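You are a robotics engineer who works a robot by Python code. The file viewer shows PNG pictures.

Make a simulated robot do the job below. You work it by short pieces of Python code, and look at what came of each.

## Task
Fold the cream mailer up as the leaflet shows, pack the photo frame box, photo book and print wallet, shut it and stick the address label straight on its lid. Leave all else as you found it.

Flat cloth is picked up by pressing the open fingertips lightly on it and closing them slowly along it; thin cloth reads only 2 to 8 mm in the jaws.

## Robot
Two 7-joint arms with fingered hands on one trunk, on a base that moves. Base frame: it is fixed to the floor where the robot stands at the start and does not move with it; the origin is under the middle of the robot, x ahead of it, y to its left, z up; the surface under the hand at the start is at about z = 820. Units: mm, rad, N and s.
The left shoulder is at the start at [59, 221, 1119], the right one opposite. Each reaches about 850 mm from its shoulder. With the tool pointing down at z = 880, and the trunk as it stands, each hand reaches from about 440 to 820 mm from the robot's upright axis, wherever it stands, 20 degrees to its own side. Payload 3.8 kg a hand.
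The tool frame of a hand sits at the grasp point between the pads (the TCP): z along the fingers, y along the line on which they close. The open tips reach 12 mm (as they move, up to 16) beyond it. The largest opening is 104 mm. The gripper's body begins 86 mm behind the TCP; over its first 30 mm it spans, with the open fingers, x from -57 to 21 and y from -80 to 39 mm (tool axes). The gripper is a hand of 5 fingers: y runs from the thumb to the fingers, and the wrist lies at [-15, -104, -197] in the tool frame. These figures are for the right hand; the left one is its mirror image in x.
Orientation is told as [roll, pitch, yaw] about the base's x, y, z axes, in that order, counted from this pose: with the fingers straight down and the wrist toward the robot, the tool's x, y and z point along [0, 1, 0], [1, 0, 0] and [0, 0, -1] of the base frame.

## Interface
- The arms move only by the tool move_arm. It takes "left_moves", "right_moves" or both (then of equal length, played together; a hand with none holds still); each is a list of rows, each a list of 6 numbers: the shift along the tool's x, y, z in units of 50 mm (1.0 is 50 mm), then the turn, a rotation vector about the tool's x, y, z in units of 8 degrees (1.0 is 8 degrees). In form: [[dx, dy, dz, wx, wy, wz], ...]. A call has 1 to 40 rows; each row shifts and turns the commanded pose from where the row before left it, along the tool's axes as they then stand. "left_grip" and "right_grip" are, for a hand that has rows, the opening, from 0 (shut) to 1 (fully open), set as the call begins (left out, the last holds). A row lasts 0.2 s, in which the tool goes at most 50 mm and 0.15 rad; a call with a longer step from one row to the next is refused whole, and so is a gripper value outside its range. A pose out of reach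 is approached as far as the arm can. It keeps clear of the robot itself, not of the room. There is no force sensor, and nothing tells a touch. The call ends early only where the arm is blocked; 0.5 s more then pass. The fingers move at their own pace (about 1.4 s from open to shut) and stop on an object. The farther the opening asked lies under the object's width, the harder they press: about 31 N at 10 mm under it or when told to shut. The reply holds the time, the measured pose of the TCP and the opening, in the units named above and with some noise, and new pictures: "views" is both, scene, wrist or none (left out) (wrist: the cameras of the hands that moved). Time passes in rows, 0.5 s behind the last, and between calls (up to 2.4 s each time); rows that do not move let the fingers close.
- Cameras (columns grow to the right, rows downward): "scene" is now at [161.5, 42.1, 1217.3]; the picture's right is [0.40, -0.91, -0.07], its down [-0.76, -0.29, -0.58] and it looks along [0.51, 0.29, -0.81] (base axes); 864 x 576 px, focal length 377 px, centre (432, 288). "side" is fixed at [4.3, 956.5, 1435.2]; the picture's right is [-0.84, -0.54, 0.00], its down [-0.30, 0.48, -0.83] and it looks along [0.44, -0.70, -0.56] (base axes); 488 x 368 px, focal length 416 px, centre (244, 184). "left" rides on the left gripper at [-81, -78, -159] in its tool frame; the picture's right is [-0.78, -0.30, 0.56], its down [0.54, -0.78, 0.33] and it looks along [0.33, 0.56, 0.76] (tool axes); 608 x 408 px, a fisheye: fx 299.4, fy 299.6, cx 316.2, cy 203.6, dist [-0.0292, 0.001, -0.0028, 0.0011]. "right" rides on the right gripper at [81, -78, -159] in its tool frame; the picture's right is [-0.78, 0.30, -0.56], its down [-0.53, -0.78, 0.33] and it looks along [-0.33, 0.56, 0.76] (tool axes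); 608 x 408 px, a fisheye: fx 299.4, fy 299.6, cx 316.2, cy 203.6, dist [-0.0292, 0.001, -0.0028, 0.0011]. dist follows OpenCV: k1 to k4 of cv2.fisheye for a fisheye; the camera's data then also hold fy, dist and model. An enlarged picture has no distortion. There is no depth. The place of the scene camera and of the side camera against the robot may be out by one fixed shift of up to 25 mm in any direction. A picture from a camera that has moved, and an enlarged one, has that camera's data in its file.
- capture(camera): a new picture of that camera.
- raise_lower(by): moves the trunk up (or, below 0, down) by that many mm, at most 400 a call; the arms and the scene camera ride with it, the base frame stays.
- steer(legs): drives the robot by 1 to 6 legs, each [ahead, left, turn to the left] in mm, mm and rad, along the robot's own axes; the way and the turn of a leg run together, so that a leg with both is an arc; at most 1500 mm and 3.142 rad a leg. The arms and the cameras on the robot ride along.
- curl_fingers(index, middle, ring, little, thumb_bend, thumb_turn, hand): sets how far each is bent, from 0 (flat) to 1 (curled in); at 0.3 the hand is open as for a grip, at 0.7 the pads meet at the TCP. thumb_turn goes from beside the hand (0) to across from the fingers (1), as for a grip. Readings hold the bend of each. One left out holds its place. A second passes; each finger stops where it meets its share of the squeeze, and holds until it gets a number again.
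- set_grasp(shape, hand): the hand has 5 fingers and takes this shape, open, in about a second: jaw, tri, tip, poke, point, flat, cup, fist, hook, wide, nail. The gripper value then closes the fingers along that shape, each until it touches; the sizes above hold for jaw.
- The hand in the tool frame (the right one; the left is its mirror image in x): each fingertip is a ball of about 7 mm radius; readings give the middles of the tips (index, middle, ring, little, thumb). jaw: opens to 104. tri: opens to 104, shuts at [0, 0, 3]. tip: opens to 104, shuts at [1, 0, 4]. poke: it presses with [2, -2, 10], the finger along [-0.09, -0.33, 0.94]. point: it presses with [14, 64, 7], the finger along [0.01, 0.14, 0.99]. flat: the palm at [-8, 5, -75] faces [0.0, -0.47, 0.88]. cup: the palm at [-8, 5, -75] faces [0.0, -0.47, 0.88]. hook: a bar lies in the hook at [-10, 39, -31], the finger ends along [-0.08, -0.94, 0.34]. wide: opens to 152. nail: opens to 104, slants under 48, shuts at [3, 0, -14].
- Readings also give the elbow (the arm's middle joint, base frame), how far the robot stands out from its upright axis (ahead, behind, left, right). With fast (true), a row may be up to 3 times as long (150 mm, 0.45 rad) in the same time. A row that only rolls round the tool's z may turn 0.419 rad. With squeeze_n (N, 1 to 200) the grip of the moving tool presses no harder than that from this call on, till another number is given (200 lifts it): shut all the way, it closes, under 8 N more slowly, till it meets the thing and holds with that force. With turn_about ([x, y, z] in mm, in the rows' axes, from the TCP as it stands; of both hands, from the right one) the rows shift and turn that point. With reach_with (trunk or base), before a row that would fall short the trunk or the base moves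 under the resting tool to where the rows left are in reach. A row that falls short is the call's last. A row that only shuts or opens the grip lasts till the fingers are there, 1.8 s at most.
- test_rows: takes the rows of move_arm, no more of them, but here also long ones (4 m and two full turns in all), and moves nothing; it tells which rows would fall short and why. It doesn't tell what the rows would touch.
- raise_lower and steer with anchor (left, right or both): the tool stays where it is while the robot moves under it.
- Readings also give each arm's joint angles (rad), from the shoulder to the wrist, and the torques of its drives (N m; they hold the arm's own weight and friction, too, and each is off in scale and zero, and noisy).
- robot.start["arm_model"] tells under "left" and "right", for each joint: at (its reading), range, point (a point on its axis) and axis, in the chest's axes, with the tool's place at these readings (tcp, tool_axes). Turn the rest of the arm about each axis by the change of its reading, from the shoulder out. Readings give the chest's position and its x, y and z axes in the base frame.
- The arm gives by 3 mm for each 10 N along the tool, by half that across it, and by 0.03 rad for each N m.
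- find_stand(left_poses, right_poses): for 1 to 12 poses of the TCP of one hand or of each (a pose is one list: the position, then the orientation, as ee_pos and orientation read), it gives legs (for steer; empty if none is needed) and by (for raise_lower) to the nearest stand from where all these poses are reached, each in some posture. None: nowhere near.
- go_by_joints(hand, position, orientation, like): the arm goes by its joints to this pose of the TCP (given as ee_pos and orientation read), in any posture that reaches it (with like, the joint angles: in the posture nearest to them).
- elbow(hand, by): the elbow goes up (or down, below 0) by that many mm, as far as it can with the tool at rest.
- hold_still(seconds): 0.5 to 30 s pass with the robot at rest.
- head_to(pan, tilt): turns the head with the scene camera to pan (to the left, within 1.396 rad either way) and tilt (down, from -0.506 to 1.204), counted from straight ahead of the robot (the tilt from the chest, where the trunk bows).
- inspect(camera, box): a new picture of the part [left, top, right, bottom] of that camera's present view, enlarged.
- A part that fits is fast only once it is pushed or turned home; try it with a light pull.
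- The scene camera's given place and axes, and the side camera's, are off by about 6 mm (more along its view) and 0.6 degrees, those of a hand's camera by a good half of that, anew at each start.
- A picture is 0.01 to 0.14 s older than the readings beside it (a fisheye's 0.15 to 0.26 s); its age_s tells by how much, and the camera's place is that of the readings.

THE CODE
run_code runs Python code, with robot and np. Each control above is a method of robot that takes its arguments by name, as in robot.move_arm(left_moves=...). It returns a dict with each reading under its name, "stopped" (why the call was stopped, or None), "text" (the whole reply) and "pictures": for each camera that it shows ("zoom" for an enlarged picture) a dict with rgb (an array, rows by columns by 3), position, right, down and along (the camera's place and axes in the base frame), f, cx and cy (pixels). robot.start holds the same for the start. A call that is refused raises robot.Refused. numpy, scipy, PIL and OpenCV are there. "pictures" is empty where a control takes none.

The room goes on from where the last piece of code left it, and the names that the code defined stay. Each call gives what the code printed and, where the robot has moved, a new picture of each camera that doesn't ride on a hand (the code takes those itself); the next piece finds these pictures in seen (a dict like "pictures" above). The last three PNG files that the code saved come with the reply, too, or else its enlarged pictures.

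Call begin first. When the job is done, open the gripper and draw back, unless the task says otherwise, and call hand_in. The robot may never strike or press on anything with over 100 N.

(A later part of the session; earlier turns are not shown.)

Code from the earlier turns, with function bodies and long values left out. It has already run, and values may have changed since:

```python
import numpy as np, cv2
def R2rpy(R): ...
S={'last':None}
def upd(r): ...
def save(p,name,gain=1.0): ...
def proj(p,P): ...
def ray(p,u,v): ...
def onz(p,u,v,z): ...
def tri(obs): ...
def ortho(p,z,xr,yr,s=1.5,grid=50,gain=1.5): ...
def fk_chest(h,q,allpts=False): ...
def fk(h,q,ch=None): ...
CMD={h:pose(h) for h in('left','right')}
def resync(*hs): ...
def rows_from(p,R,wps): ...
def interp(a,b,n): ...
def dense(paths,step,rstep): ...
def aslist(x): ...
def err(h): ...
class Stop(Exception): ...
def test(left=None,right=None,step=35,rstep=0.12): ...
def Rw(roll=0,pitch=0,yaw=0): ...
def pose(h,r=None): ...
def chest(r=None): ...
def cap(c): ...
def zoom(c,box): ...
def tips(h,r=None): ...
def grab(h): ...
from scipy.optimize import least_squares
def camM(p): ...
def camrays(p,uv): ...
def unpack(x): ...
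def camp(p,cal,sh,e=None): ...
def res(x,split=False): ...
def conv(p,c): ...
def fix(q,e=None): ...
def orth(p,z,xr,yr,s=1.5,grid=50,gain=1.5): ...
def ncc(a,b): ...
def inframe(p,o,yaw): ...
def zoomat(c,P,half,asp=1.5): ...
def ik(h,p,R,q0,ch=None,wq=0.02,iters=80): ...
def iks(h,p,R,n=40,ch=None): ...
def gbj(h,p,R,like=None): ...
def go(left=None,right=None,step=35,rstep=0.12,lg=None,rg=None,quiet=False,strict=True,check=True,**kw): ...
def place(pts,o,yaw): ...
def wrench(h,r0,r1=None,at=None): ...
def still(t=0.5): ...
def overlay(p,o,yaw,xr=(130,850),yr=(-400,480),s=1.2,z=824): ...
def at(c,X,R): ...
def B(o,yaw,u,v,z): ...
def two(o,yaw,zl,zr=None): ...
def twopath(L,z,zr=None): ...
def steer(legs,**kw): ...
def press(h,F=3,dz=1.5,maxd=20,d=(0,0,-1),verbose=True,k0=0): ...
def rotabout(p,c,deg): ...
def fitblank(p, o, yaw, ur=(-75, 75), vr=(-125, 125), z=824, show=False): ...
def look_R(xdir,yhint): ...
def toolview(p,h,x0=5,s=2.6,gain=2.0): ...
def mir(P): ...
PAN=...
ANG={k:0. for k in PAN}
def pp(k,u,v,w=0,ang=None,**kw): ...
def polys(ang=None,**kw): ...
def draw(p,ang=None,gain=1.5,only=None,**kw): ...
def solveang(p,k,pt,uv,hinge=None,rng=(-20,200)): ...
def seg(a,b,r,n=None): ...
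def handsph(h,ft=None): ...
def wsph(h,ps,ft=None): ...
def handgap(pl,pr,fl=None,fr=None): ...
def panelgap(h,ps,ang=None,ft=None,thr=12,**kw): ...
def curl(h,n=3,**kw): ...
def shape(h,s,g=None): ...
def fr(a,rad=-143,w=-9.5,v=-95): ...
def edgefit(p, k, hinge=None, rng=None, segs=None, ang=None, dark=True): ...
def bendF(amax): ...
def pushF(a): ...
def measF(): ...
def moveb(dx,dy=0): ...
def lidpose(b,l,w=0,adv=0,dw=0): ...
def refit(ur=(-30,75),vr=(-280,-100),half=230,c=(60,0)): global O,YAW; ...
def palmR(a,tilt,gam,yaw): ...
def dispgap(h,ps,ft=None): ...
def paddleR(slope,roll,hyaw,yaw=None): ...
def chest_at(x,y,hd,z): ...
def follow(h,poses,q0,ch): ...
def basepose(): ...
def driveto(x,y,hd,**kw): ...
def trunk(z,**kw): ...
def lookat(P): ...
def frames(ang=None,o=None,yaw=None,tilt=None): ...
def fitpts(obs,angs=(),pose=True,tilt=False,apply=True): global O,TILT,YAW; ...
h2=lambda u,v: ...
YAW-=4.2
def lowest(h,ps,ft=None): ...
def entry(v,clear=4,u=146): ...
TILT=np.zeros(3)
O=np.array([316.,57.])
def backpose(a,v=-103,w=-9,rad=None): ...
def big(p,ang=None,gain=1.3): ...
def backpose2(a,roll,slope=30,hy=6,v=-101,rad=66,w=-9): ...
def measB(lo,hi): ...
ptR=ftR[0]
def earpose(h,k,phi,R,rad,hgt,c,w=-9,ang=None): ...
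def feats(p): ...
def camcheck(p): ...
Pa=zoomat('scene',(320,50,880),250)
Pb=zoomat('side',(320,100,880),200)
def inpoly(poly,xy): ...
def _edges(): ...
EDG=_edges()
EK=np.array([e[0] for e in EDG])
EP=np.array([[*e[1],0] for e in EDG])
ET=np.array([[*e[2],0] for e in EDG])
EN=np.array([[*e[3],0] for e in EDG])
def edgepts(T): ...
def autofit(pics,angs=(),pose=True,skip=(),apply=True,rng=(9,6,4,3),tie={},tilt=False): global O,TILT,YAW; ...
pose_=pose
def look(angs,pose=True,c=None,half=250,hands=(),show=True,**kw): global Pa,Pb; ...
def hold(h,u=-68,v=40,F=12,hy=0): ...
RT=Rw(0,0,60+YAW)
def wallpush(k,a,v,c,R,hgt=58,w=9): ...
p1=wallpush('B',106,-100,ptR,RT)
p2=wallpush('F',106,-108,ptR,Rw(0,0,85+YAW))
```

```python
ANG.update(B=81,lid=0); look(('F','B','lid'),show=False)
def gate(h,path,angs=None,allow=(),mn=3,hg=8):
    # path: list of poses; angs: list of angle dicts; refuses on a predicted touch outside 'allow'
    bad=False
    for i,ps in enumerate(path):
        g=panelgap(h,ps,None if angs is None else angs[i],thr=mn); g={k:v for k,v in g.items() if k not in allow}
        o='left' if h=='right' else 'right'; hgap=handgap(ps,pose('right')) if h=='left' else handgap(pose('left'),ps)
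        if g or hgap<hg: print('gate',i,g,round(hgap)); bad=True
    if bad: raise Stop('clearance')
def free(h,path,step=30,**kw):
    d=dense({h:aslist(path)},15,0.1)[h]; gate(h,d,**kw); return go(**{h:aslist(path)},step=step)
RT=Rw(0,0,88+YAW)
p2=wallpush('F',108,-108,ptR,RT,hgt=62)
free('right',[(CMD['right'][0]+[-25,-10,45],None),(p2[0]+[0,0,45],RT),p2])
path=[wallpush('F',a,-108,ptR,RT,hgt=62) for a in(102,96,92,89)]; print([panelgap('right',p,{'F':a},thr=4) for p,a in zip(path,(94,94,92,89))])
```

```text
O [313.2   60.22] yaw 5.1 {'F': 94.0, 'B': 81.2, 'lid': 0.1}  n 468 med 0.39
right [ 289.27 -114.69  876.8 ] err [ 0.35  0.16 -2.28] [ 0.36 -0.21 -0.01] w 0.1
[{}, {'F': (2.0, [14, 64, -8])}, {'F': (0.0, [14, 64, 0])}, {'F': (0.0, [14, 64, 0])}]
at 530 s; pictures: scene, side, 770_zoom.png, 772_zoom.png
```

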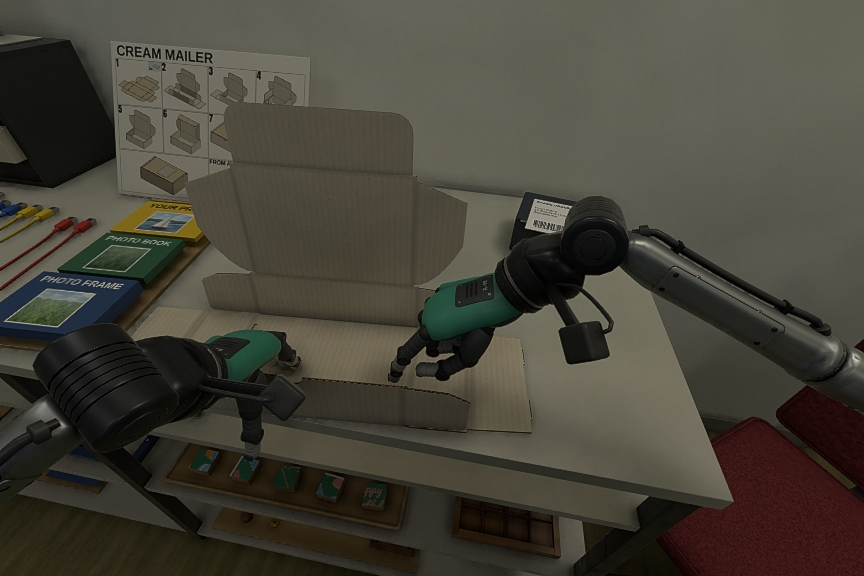

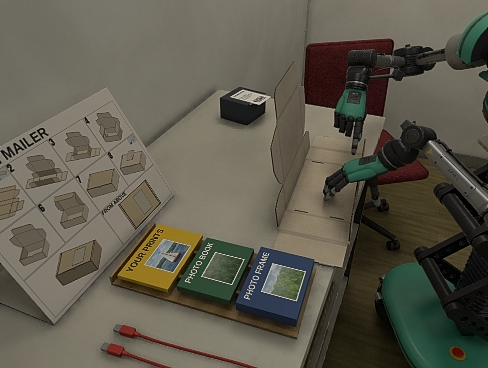

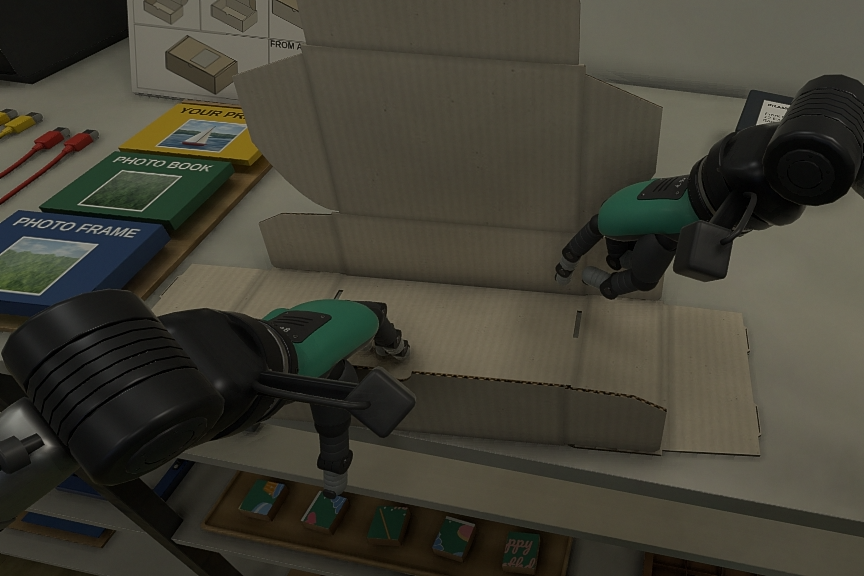

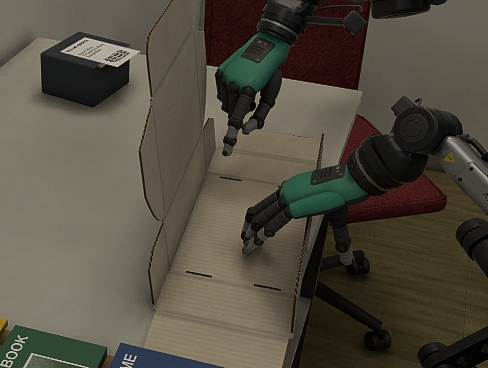

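```python
go(right=path,step=4); go(right=p2,step=10); ANG['F']=89
EBK=[0,30,60,90,115,140]
def ebpose(h,phi,c,w=-9,Bw=88):
    sg=1 if h=='right' else -1; k='eB'+('R' if h=='right' else 'L')
    f=lambda v:np.interp(phi,EBK,v)
    return earpose(h,k,phi,Rw(0,-f([15,15,10,5,0,0]),sg*f([88,88,85,70,58,48])+YAW),f([58,58,54,50,48,46]),f([45,45,48,52,54,54]),c,w,ang={'B':Bw})
s0=ebpose('right',0,ptR,w=-24)
free('right',[(p2[0]+[0,0,45],RT),(p2[0]+[20,-130,45],RT),(s0[0]+[0,-60,10],s0[1]),s0])
phis=list(range(0,71,10)); path=[ebpose('right',a,ptR) for a in phis]; gate('right',path,[{'B':88,'eBR':a} for a in phis],allow=('eBR',))
go(right=path,step=8,rstep=0.06); ANG.update(eBR=70,B=90); look(('F','B','eBR'))
```

```text
right [ 270.44 -117.95  883.5 ] err [ 1.25 -1.36 -1.55] [ 0.36 -0.21 -0.01] w 0.1
right [ 289.97 -115.32  877.9 ] err [ 1.05 -0.47 -1.18] [ 0.36 -0.21 -0.01] w 0.1
right [ 451.33 -172.44  851.1 ] err [ 1.04 -2.67  0.59] [0.01 0.   0.28] w 0.1
right [ 369.06 -149.29  863.1 ] err [ 0.26 -1.49 -1.47] [ 0.2  -0.02 -0.03] w 0.1
O [299.74  62.84] yaw -1.2 {'F': 90.4, 'B': 93.0, 'eBR': 49.1}  n 409 med 0.32
at 541 s; pictures: scene, side, a.png, b.png
```

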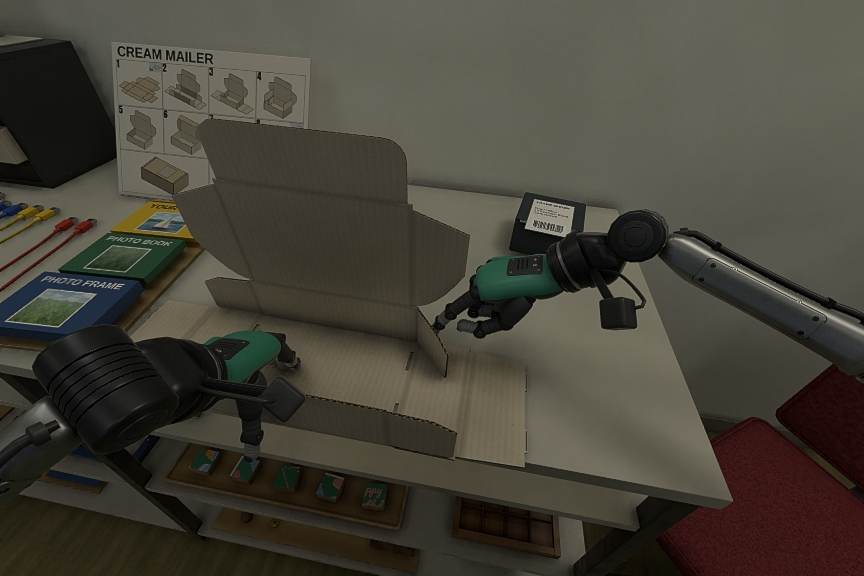

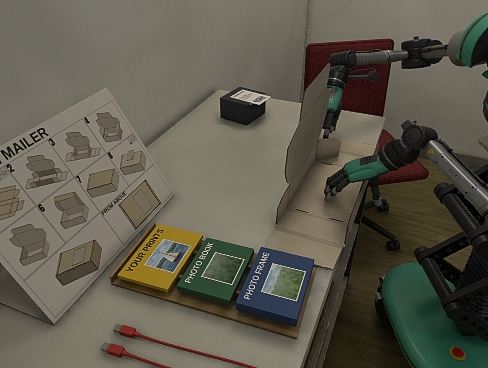

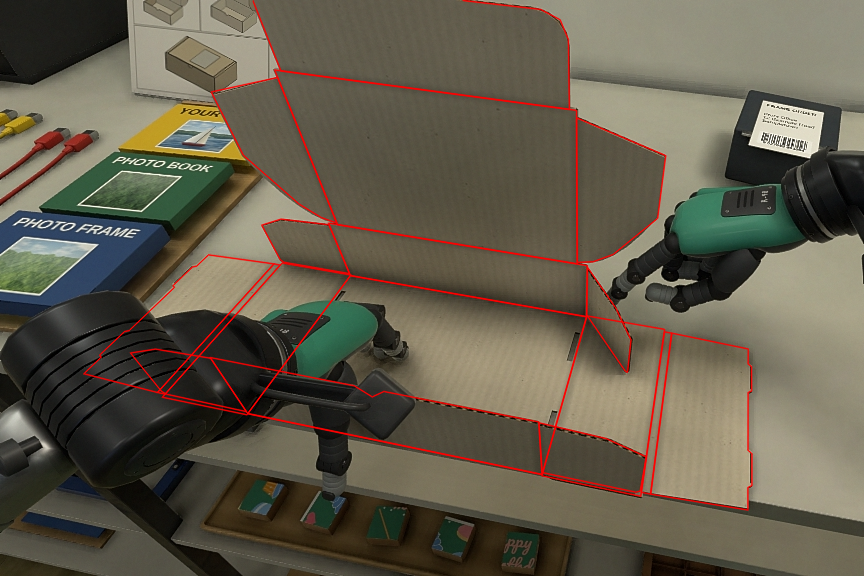

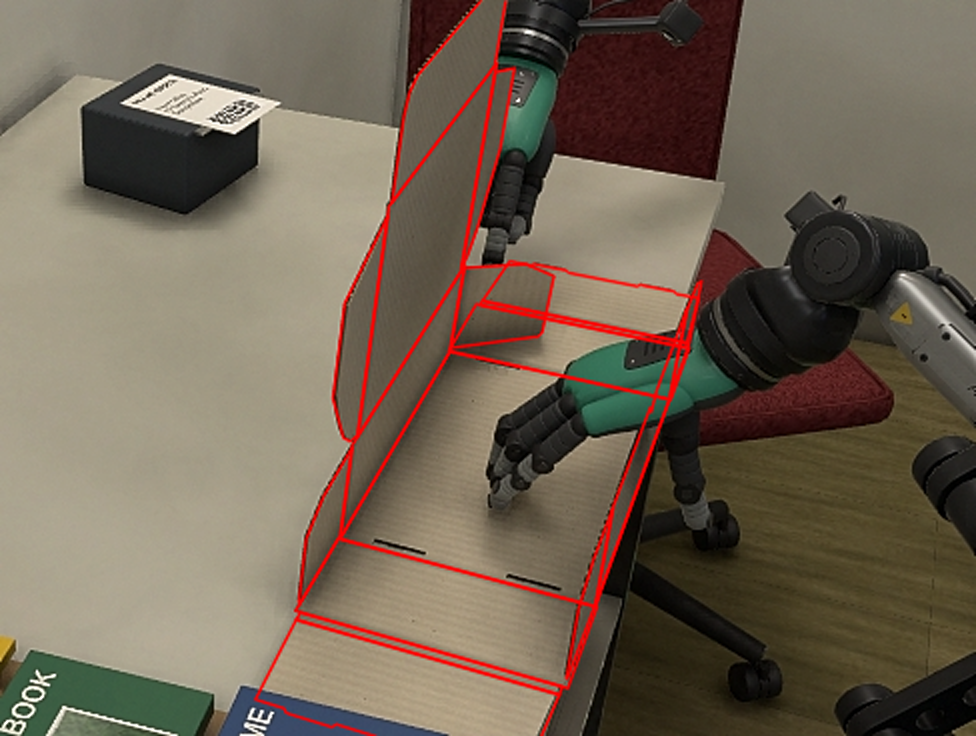

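```python
ra=still(); go(right=ebpose('right',40,ptR,w=-22),step=8); still(); print('force on ear',wrench('right',S['last'],ra))
go(left=(CMD['left'][0]+[0,0,30],None),quiet=True); look(('F','B','eBR'),show=False)
R_=Rw(0,0,YAW); go(left=[(B(O,YAW,-66,15,858),R_),(B(O,YAW,-66,15,838),R_)],quiet=True); press('left',26,verbose=False,dz=2.5,maxd=30); print(tips('left')[:3,2],S['last']['left_fingertips'],err('left'))
look(('F','B','eBR'),show=False)
def sweep(h,posef,phis,key,extra={},allow=()):
    path=[posef(a) for a in phis]; gate(h,path,[{**extra,key:a} for a in phis],allow=(key,)+tuple(allow),hg=5); r0=still(); go(**{h:path},step=6,rstep=0.05,quiet=True); print(key,phis[-1],'F',wrench(h,r0),S['last'][h+'_fingertips'][0])
sweep('right',lambda a:ebpose('right',a,ptR,Bw=90),[35,45,55,65,75,85,95],'eBR',{'B':90}); ANG['eBR']=92; look(('F','B','eBR'))
```

```text
right [ 366.25 -180.46  854.4 ] err [-0.22 -0.52 -0.43] [-0.05 -0.16  0.08] w 0.1
force on ear [ 1.14 -4.38 -1.41]
O [299.92  62.54] yaw -1.3 {'F': 90.4, 'B': 92.8, 'eBR': 40.2}  n 353 med 0.3
[832.55 831.3  834.87] [[-6.4, 56.7, 2.1], [10.7, 58.2, 3.5], [27.9, 60.1, 0.1], [42.8, 57.6, -19.1], [-0.3, -60.3, 0.1]] (array([-0.03,  0.58, 13.1 ]), array([ 0.1 , -3.61,  0.39]))
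O [300.16  62.59] yaw -1.2 {'F': 90.3, 'B': 92.8, 'eBR': 27.4}  n 423 med 0.36
eBR 95 F [-1.99 -4.87  2.74] [13.9, 63.7, 0.3]
O [300.3  62.4] yaw -1.2 {'F': 90.4, 'B': 90.8, 'eBR': 94.5}  n 428 med 0.28
at 555 s; pictures: scene, side, a.png, b.png
```

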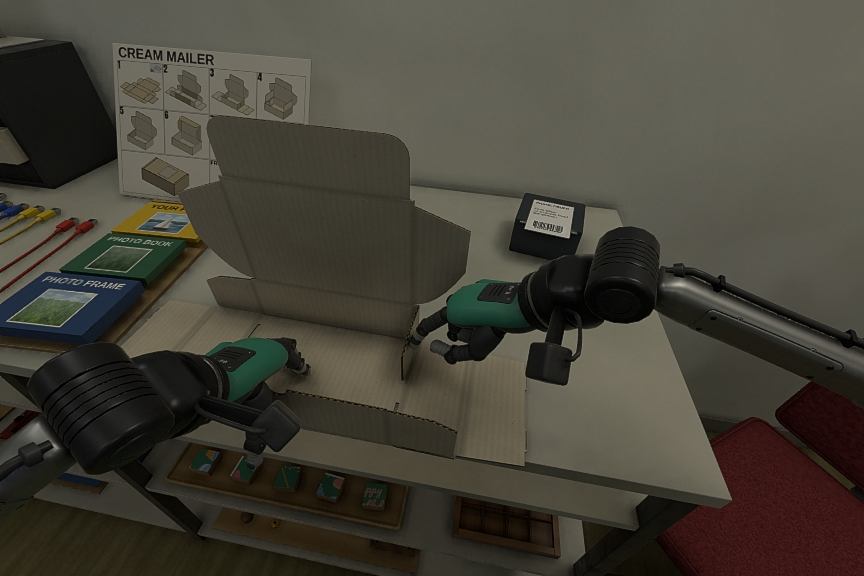

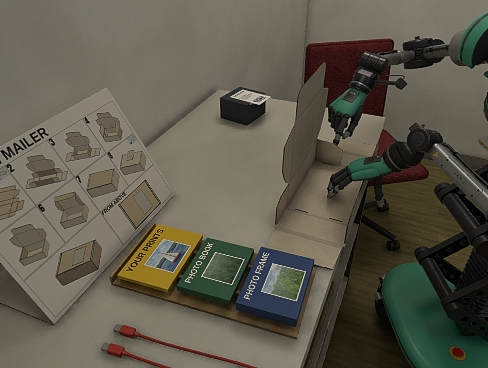

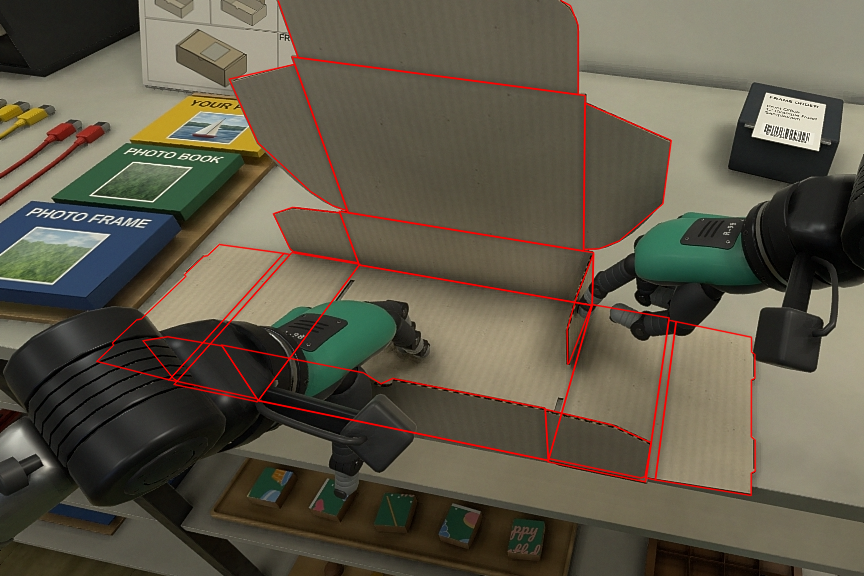

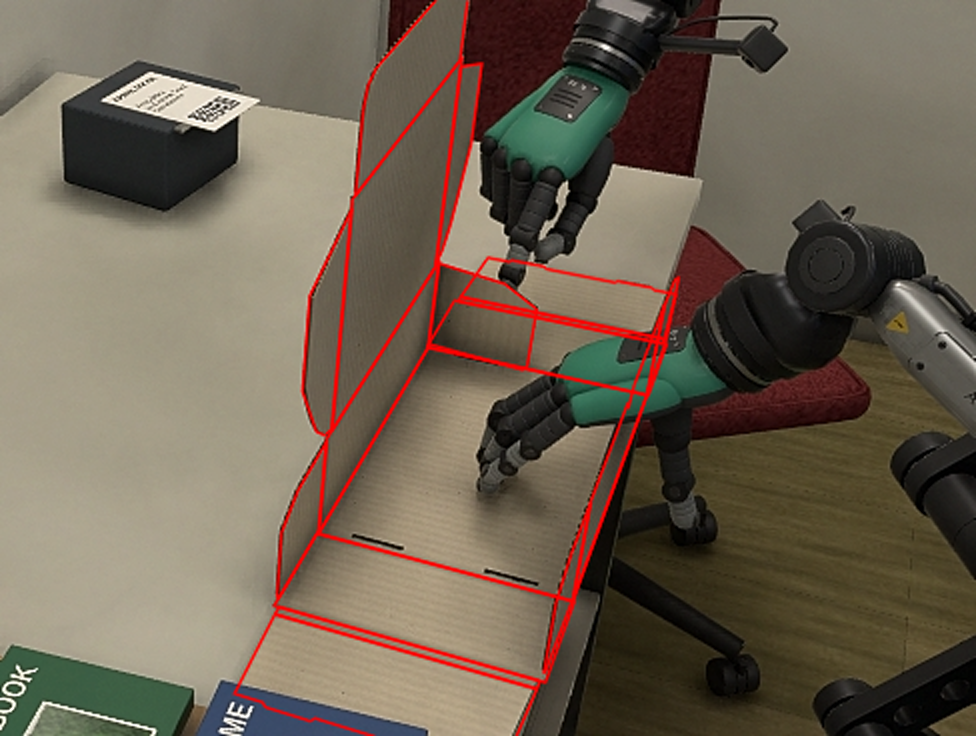

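```python
sweep('right',lambda a:ebpose('right',a,ptR,Bw=90),[102,110,118,126,132,137],'eBR',{'B':90}); ANG['eBR']=134; look(('F','B','eBR'),show=False); save(draw(Pa),'c.png')
go(right=[ebpose('right',a,ptR,Bw=90) for a in(125,110,95,80,65)],step=10,quiet=True); ANG['eBR']=92; look(('F','B','eBR'))
```

```text
eBR 137 F [-0.19 -1.09 -1.13] [14.0, 62.3, -0.1]
O [300.21  62.51] yaw -1.2 {'F': 90.6, 'B': 86.8, 'eBR': 131.7}  n 446 med 0.28
O [300.34  62.39] yaw -1.2 {'F': 90.4, 'B': 85.7, 'eBR': 88.3}  n 464 med 0.34
at 561 s; pictures: scene, side, c.png, a.png, b.png
```

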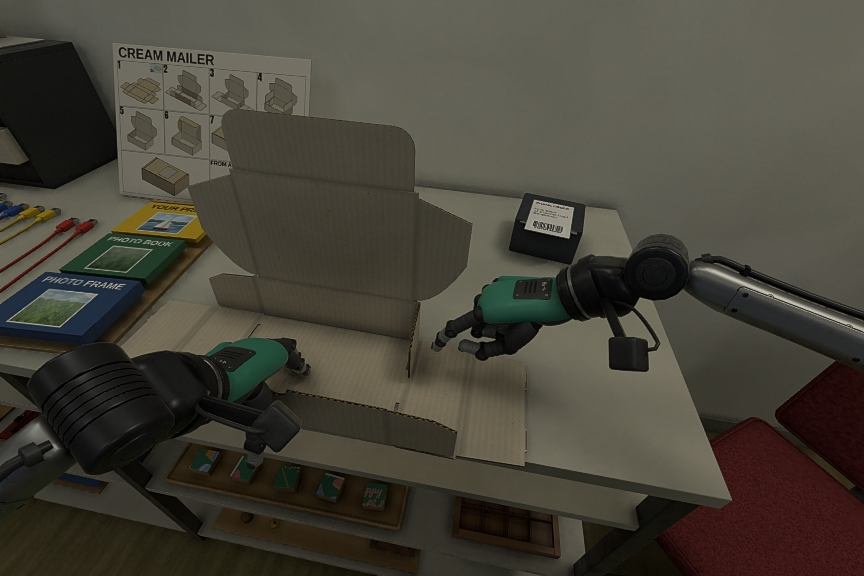

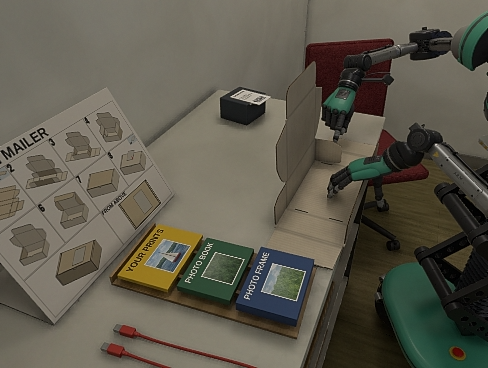

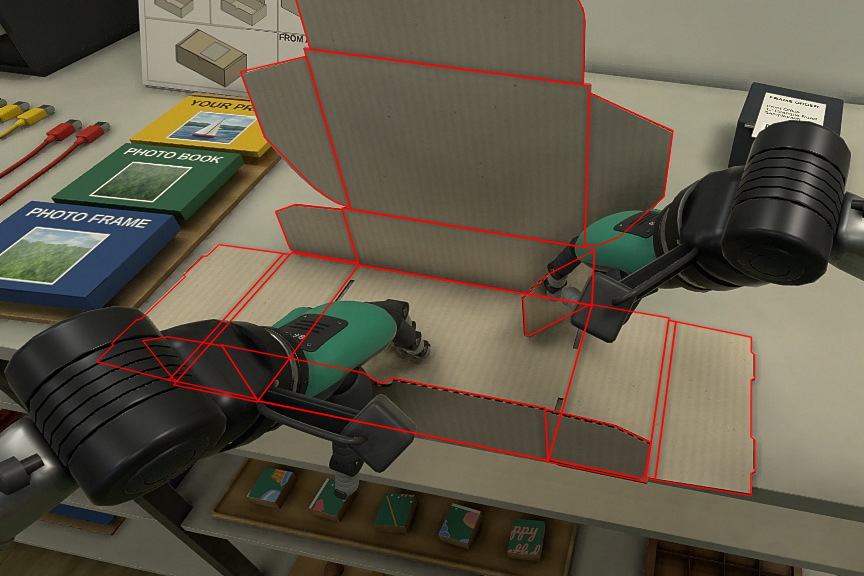

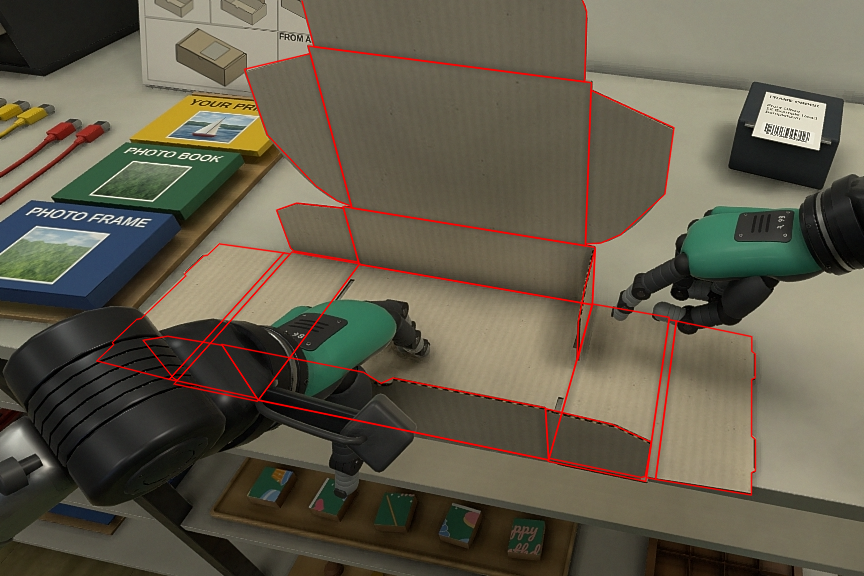

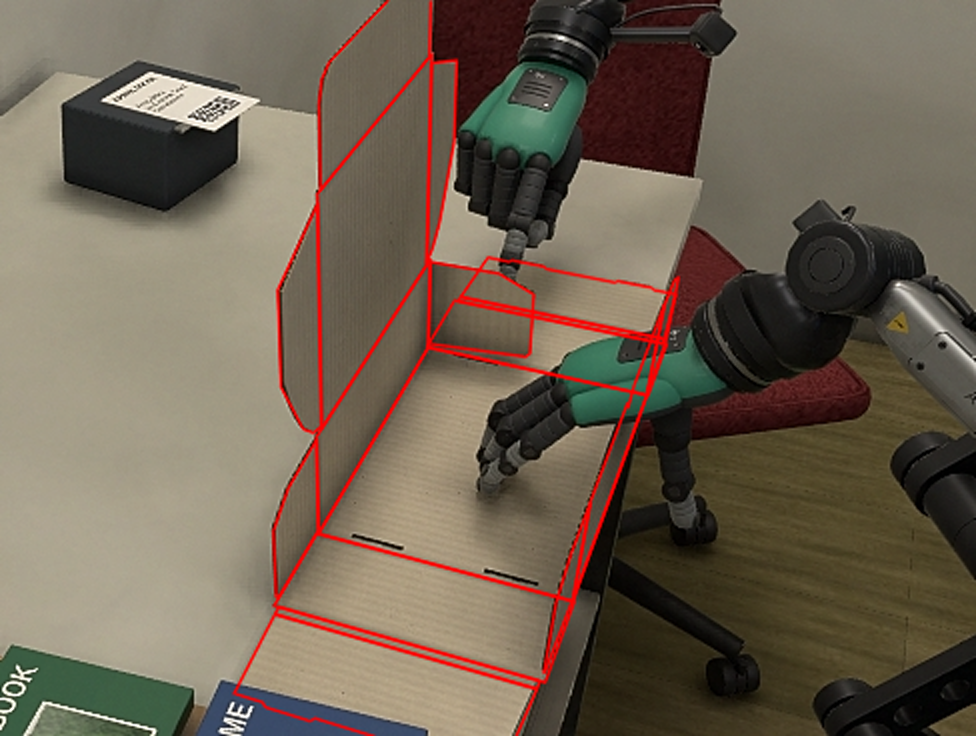

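```python
free('right',[(CMD['right'][0]+[-10,-70,100],None)])
go(left=(CMD['left'][0]+[0,0,125],None))
driveto(-260,-40,8); trunk(1165); lookat((310,50,860))
look(('F','B','eBR'))
EFK=[0,30,60,90,115,140]
def efpose(h,phi,c,w=-9,Fw=90):
    sg=1 if h=='right' else -1; k='eF'+('R' if h=='right' else 'L')
    f=lambda v:np.interp(phi,EFK,v)
    return earpose(h,k,phi,Rw(0,-f([0,0,0,-5,-10,-10]),sg*f([35,45,60,80,90,95])+YAW),f([50,50,48,46,45,44]),f([48,48,50,53,54,54]),c,w,ang={'F':Fw})
hl=(B(O,YAW,-66,25,835),Rw(0,0,YAW))
for a in(0,30,60,90,105,120,138): ps=efpose('right',a,ptR); print(a,round(handgap(hl,ps)),panelgap('right',ps,{'eFR':a},thr=12))
print(test(right=[efpose('right',a,ptR) for a in(0,30,60,90,120,138)],left=[hl]*6).split('fingertips')[0])
```

```text
right [ 327.14 -224.48  961.6 ] err [ 1.35 -0.19  0.2 ] [ 0.5  -0.53 -0.21] w 96.5
left [233.54  80.25 939.7 ] err [-0.73  1.21 -3.3 ] [-0.17 -0.11  0.1 ] w 99.0
base [-262.51  -38.54] 7.964113352318442 None
chest [-254.47  -38.4  1166.7 ] None
O [300.78  62.96] yaw -1.1 {'F': 90.0, 'B': 85.8, 'eBR': 87.8}  n 549 med 0.33
0 111 {'eFR': (-0.6, [13, 63, -16])}
30 123 {'eFR': (-0.3, [13, 63, -16])}
60 127 {'eFR': (-0.1, [13, 63, -16])}
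90 122 {'eFR': (-1.4, [13, 63, -16])}
105 113 {'eFR': (-2.0, [13, 63, -16])}
120 99 {'eFR': (-2.2, [13, 63, -16])}
138 87 {'eFR': (-1.7, [13, 63, -16])}
every row is in reach
left
at 569 s; pictures: scene, side, a.png, b.png
```

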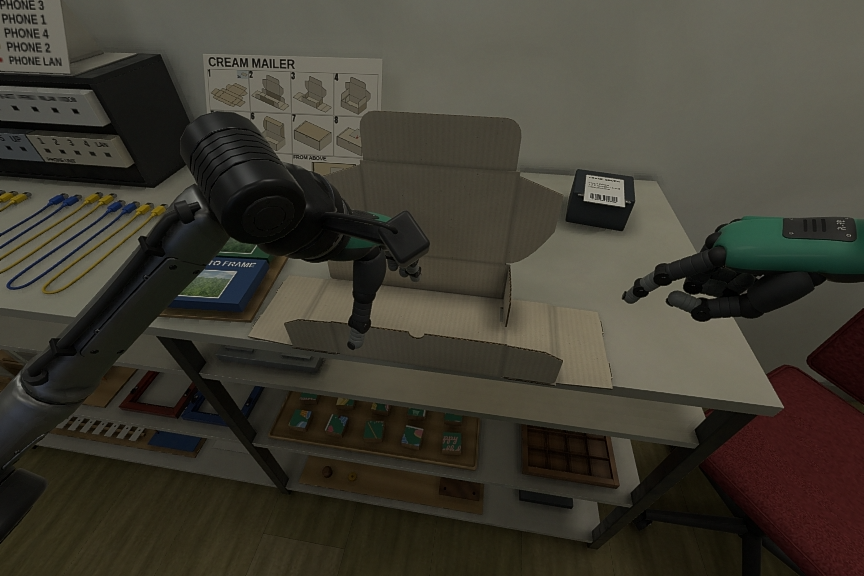

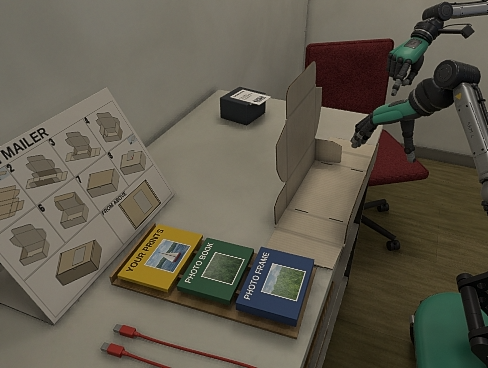

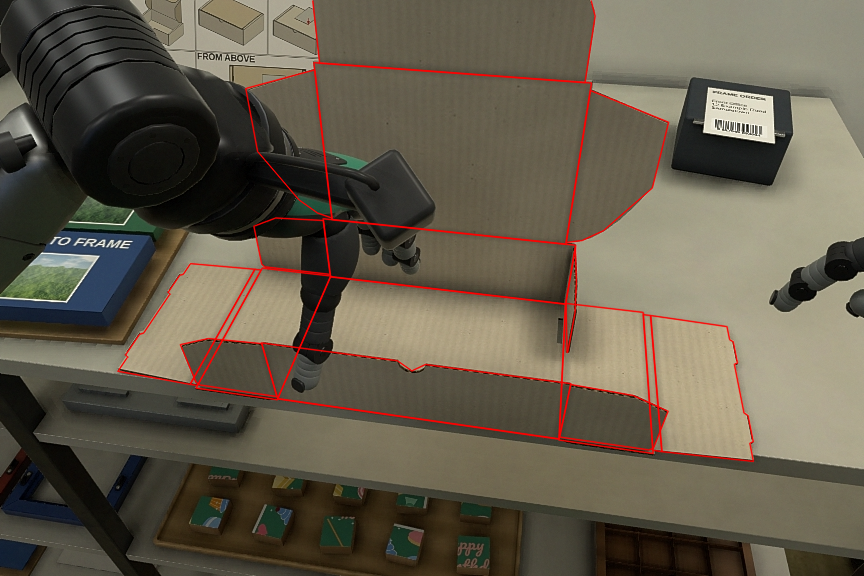

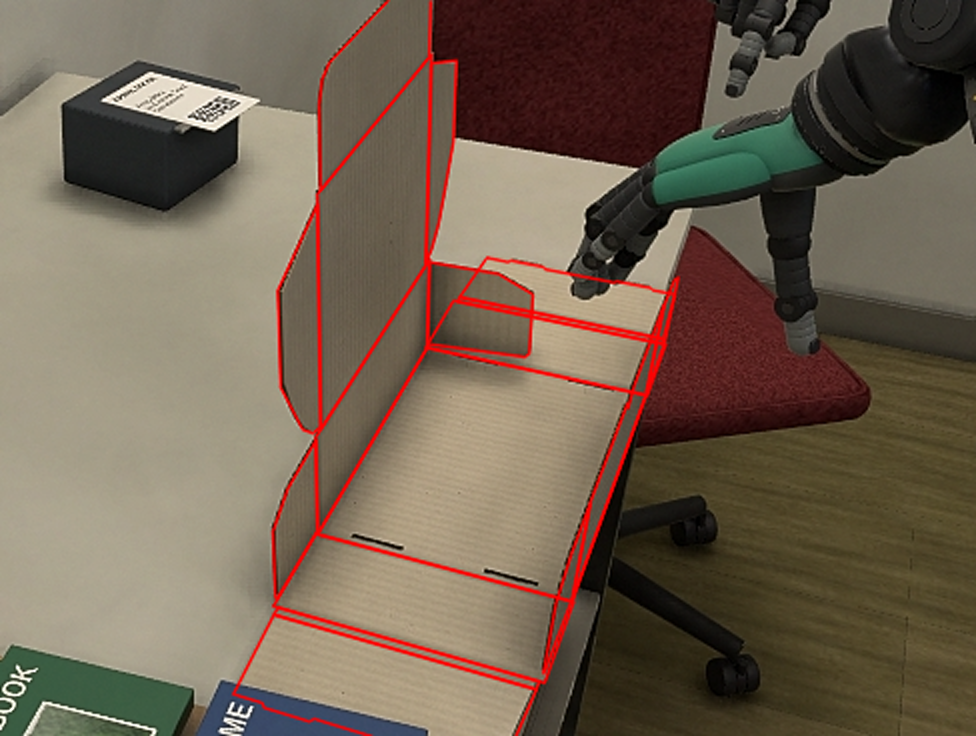

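```python
def hold(h,u=-66,v=15,F=26,hy=0):
    R=Rw(0,0,YAW+hy); free(h,[(B(O,YAW,u,v,940),R),(B(O,YAW,u,v,843),R)],step=25); press(h,F,verbose=False,dz=2.5,maxd=35); print('hold',h,tips(h)[:3,2],err(h)[0])
hold('left',v=10)
s0=efpose('right',0,ptR,w=-24); free('right',[(s0[0]+[-5,-10,80],s0[1]),s0])
sweep('right',lambda a:efpose('right',a,ptR),[0,10,20,30,40,50,60,70,80,90,96],'eFR'); ANG['eFR']=93; look(('F','B','eBR','eFR'))
```

```text
left [235.49  74.43 845.3 ] err [0.5  0.16 2.3 ] [-0.   -0.06 -0.01] w 99.0
hold left [830.81 828.88 833.06] [ 0.43 -0.84 16.8 ]
right [ 143.97 -152.56  870.2 ] err [-5.2   0.49 -0.7 ] [-0.29 -0.19  0.06] w 96.5
eFR 96 F [-10.65  -7.14  -1.31] [13.7, 63.9, 1.0]
O [310.54  66.11] yaw 1.8 {'F': 84.6, 'B': 86.0, 'eBR': 86.9, 'eFR': 88.2}  n 378 med 0.56
at 589 s; pictures: scene, side, a.png, b.png
```

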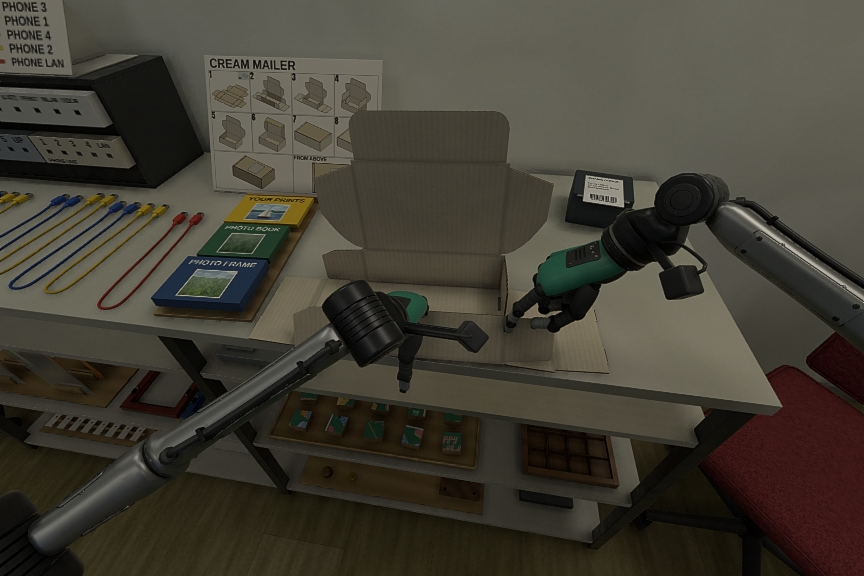

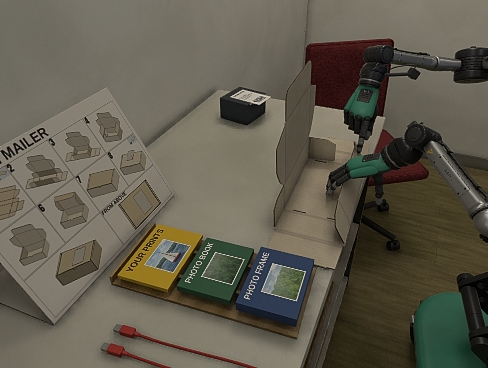

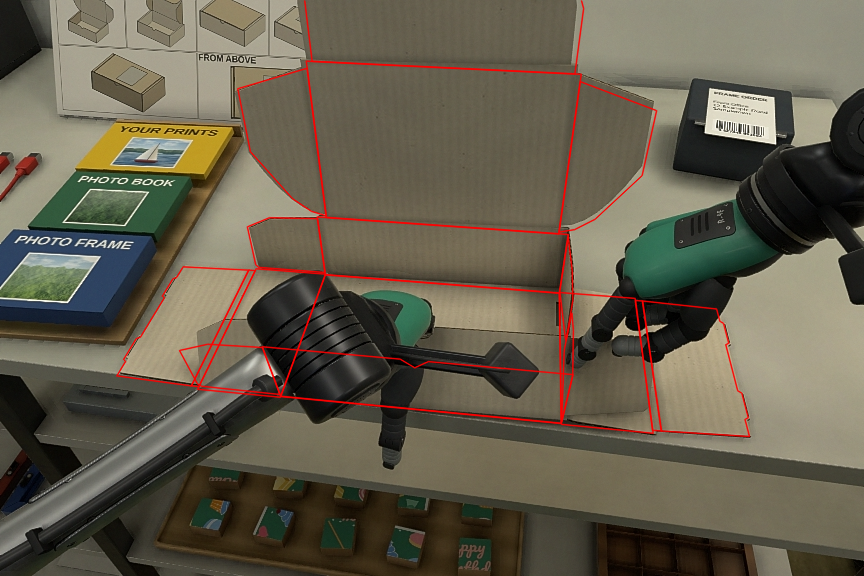

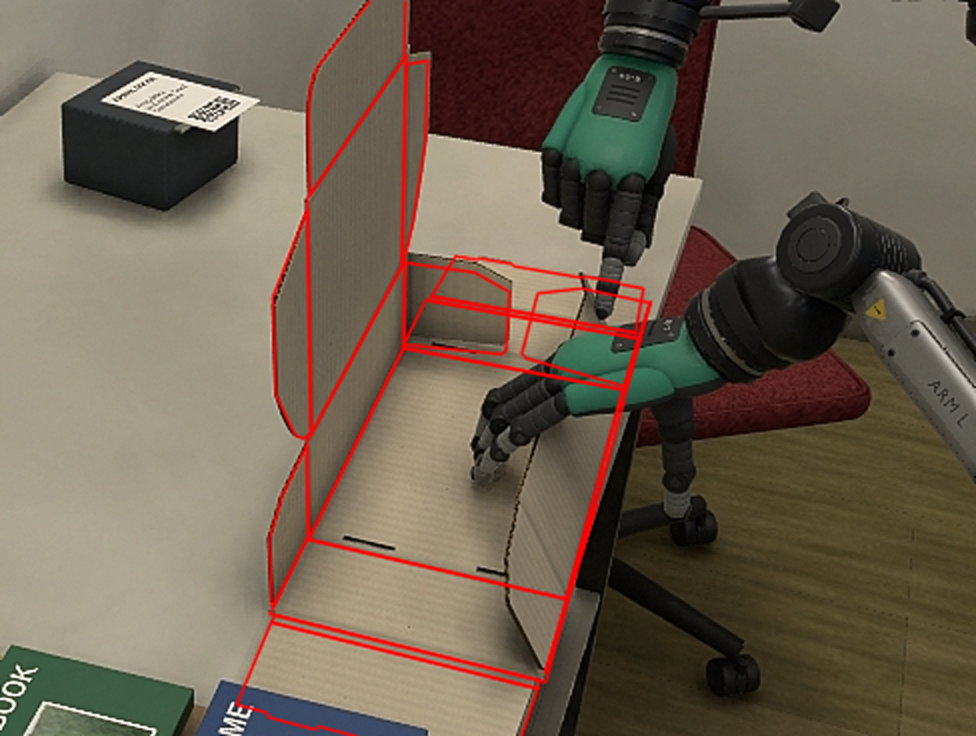

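```python
O_,YAW_=O.copy(),YAW; O,YAW=np.array([300.78,62.96]),-1.1
back=[efpose('right',a,ptR) for a in(80,60,45,30,15,0)]+[s0]; go(right=back,step=10)
O,YAW=O_,YAW_; ANG.update(F=94,eFR=8,B=86,eBR=88); look(('F','B','eBR','eFR'))
```

```text
right [ 143.25 -153.75  871.6 ] err [-5.91 -0.71  0.7 ] [-0.21 -0.21  0.23] w 95.8
O [314.2   65.95] yaw 4.5 {'F': 94.3, 'B': 87.6, 'eBR': 87.8, 'eFR': 3.3}  n 486 med 0.33
at 595 s; pictures: scene, side, a.png, b.png
```

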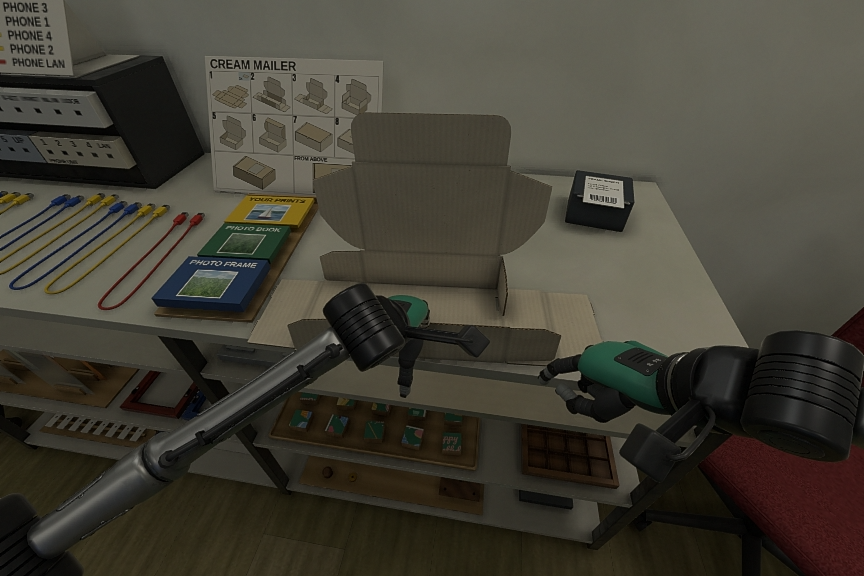

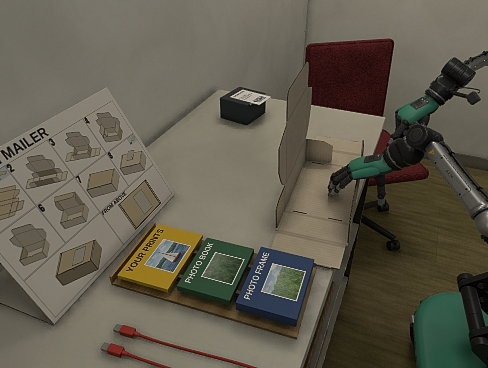

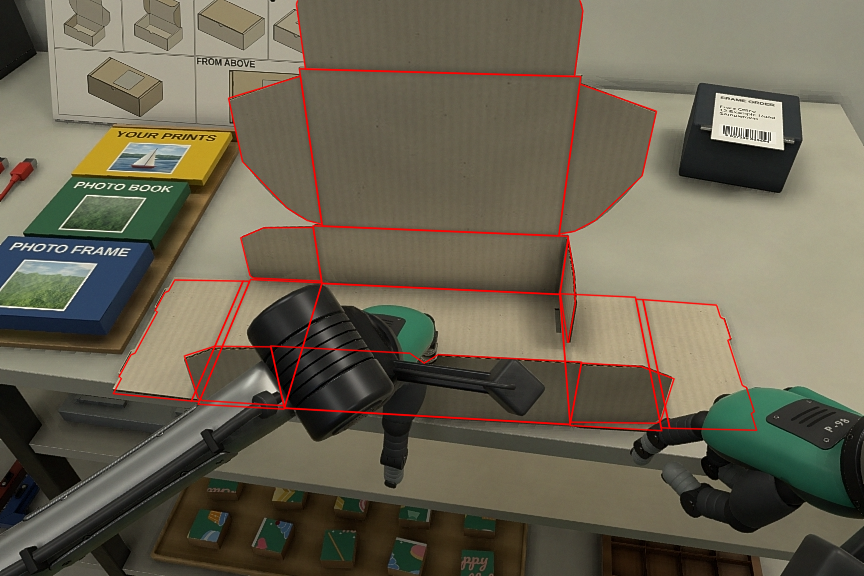

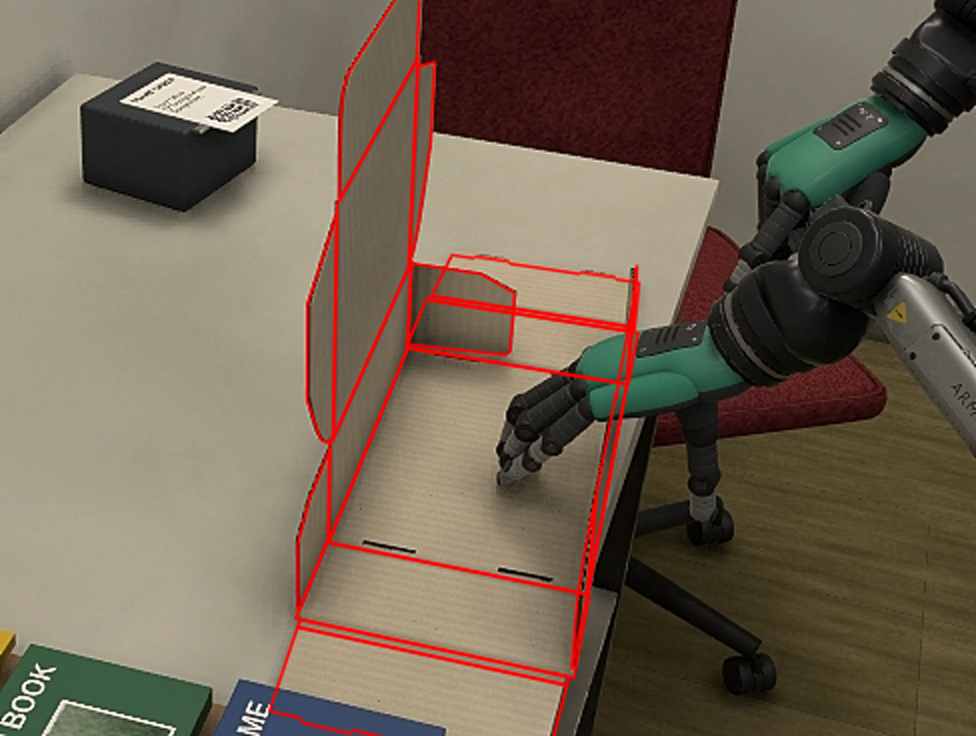

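```python
go(left=(CMD['left'][0]+[0,0,40],None),quiet=True)
R_=Rw(0,0,YAW)
for u in(-100,-104,-108,-112): print(u,panelgap('left',(B(O,YAW,u,-25,835),R_),{'F':88},thr=12))
go(left=[(B(O,YAW,-85,-25,858),R_),(B(O,YAW,-85,-25,839),R_)],quiet=True); go(left=(B(O,YAW,-106,-25,838),R_),step=4)
look(('F','B','eBR','eFR'),show=False)
press('left',22,verbose=False,dz=2.5,maxd=35); print(tips('left')[:3])
look(('F','B','eBR','eFR'))
```

```text
-100 {'base': (0.1, [12, 59, 3]), 'F': (0.9, [45, 26, -69]), 'table': 3.4}
-104 {'base': (0.1, [12, 59, 3]), 'F': (-2.7, [45, 30, -63]), 'table': 3.4}
-108 {'base': (0.1, [12, 59, 3]), 'F': (-6.4, [45, 30, -63]), 'table': 3.4}
-112 {'base': (0.1, [12, 59, 3]), 'F': (-8.3, [45, 30, -63]), 'table': 3.4}
left [208.91  32.52 839.6 ] err [-1.59 -0.15  1.6 ] [-0.16 -0.18 -0.17] w 95.1
O [313.06  65.77] yaw 4.6 {'F': 86.8, 'B': 87.5, 'eBR': 87.9, 'eFR': 6.3}  n 440 med 0.31
[[268.19  29.91 831.75]
 [267.36  47.09 830.52]
 [267.24  63.84 834.22]]
O [312.99  65.88] yaw 4.6 {'F': 81.5, 'B': 87.5, 'eBR': 87.9, 'eFR': 6.9}  n 462 med 0.29
at 609 s; pictures: scene, side, a.png, b.png
```

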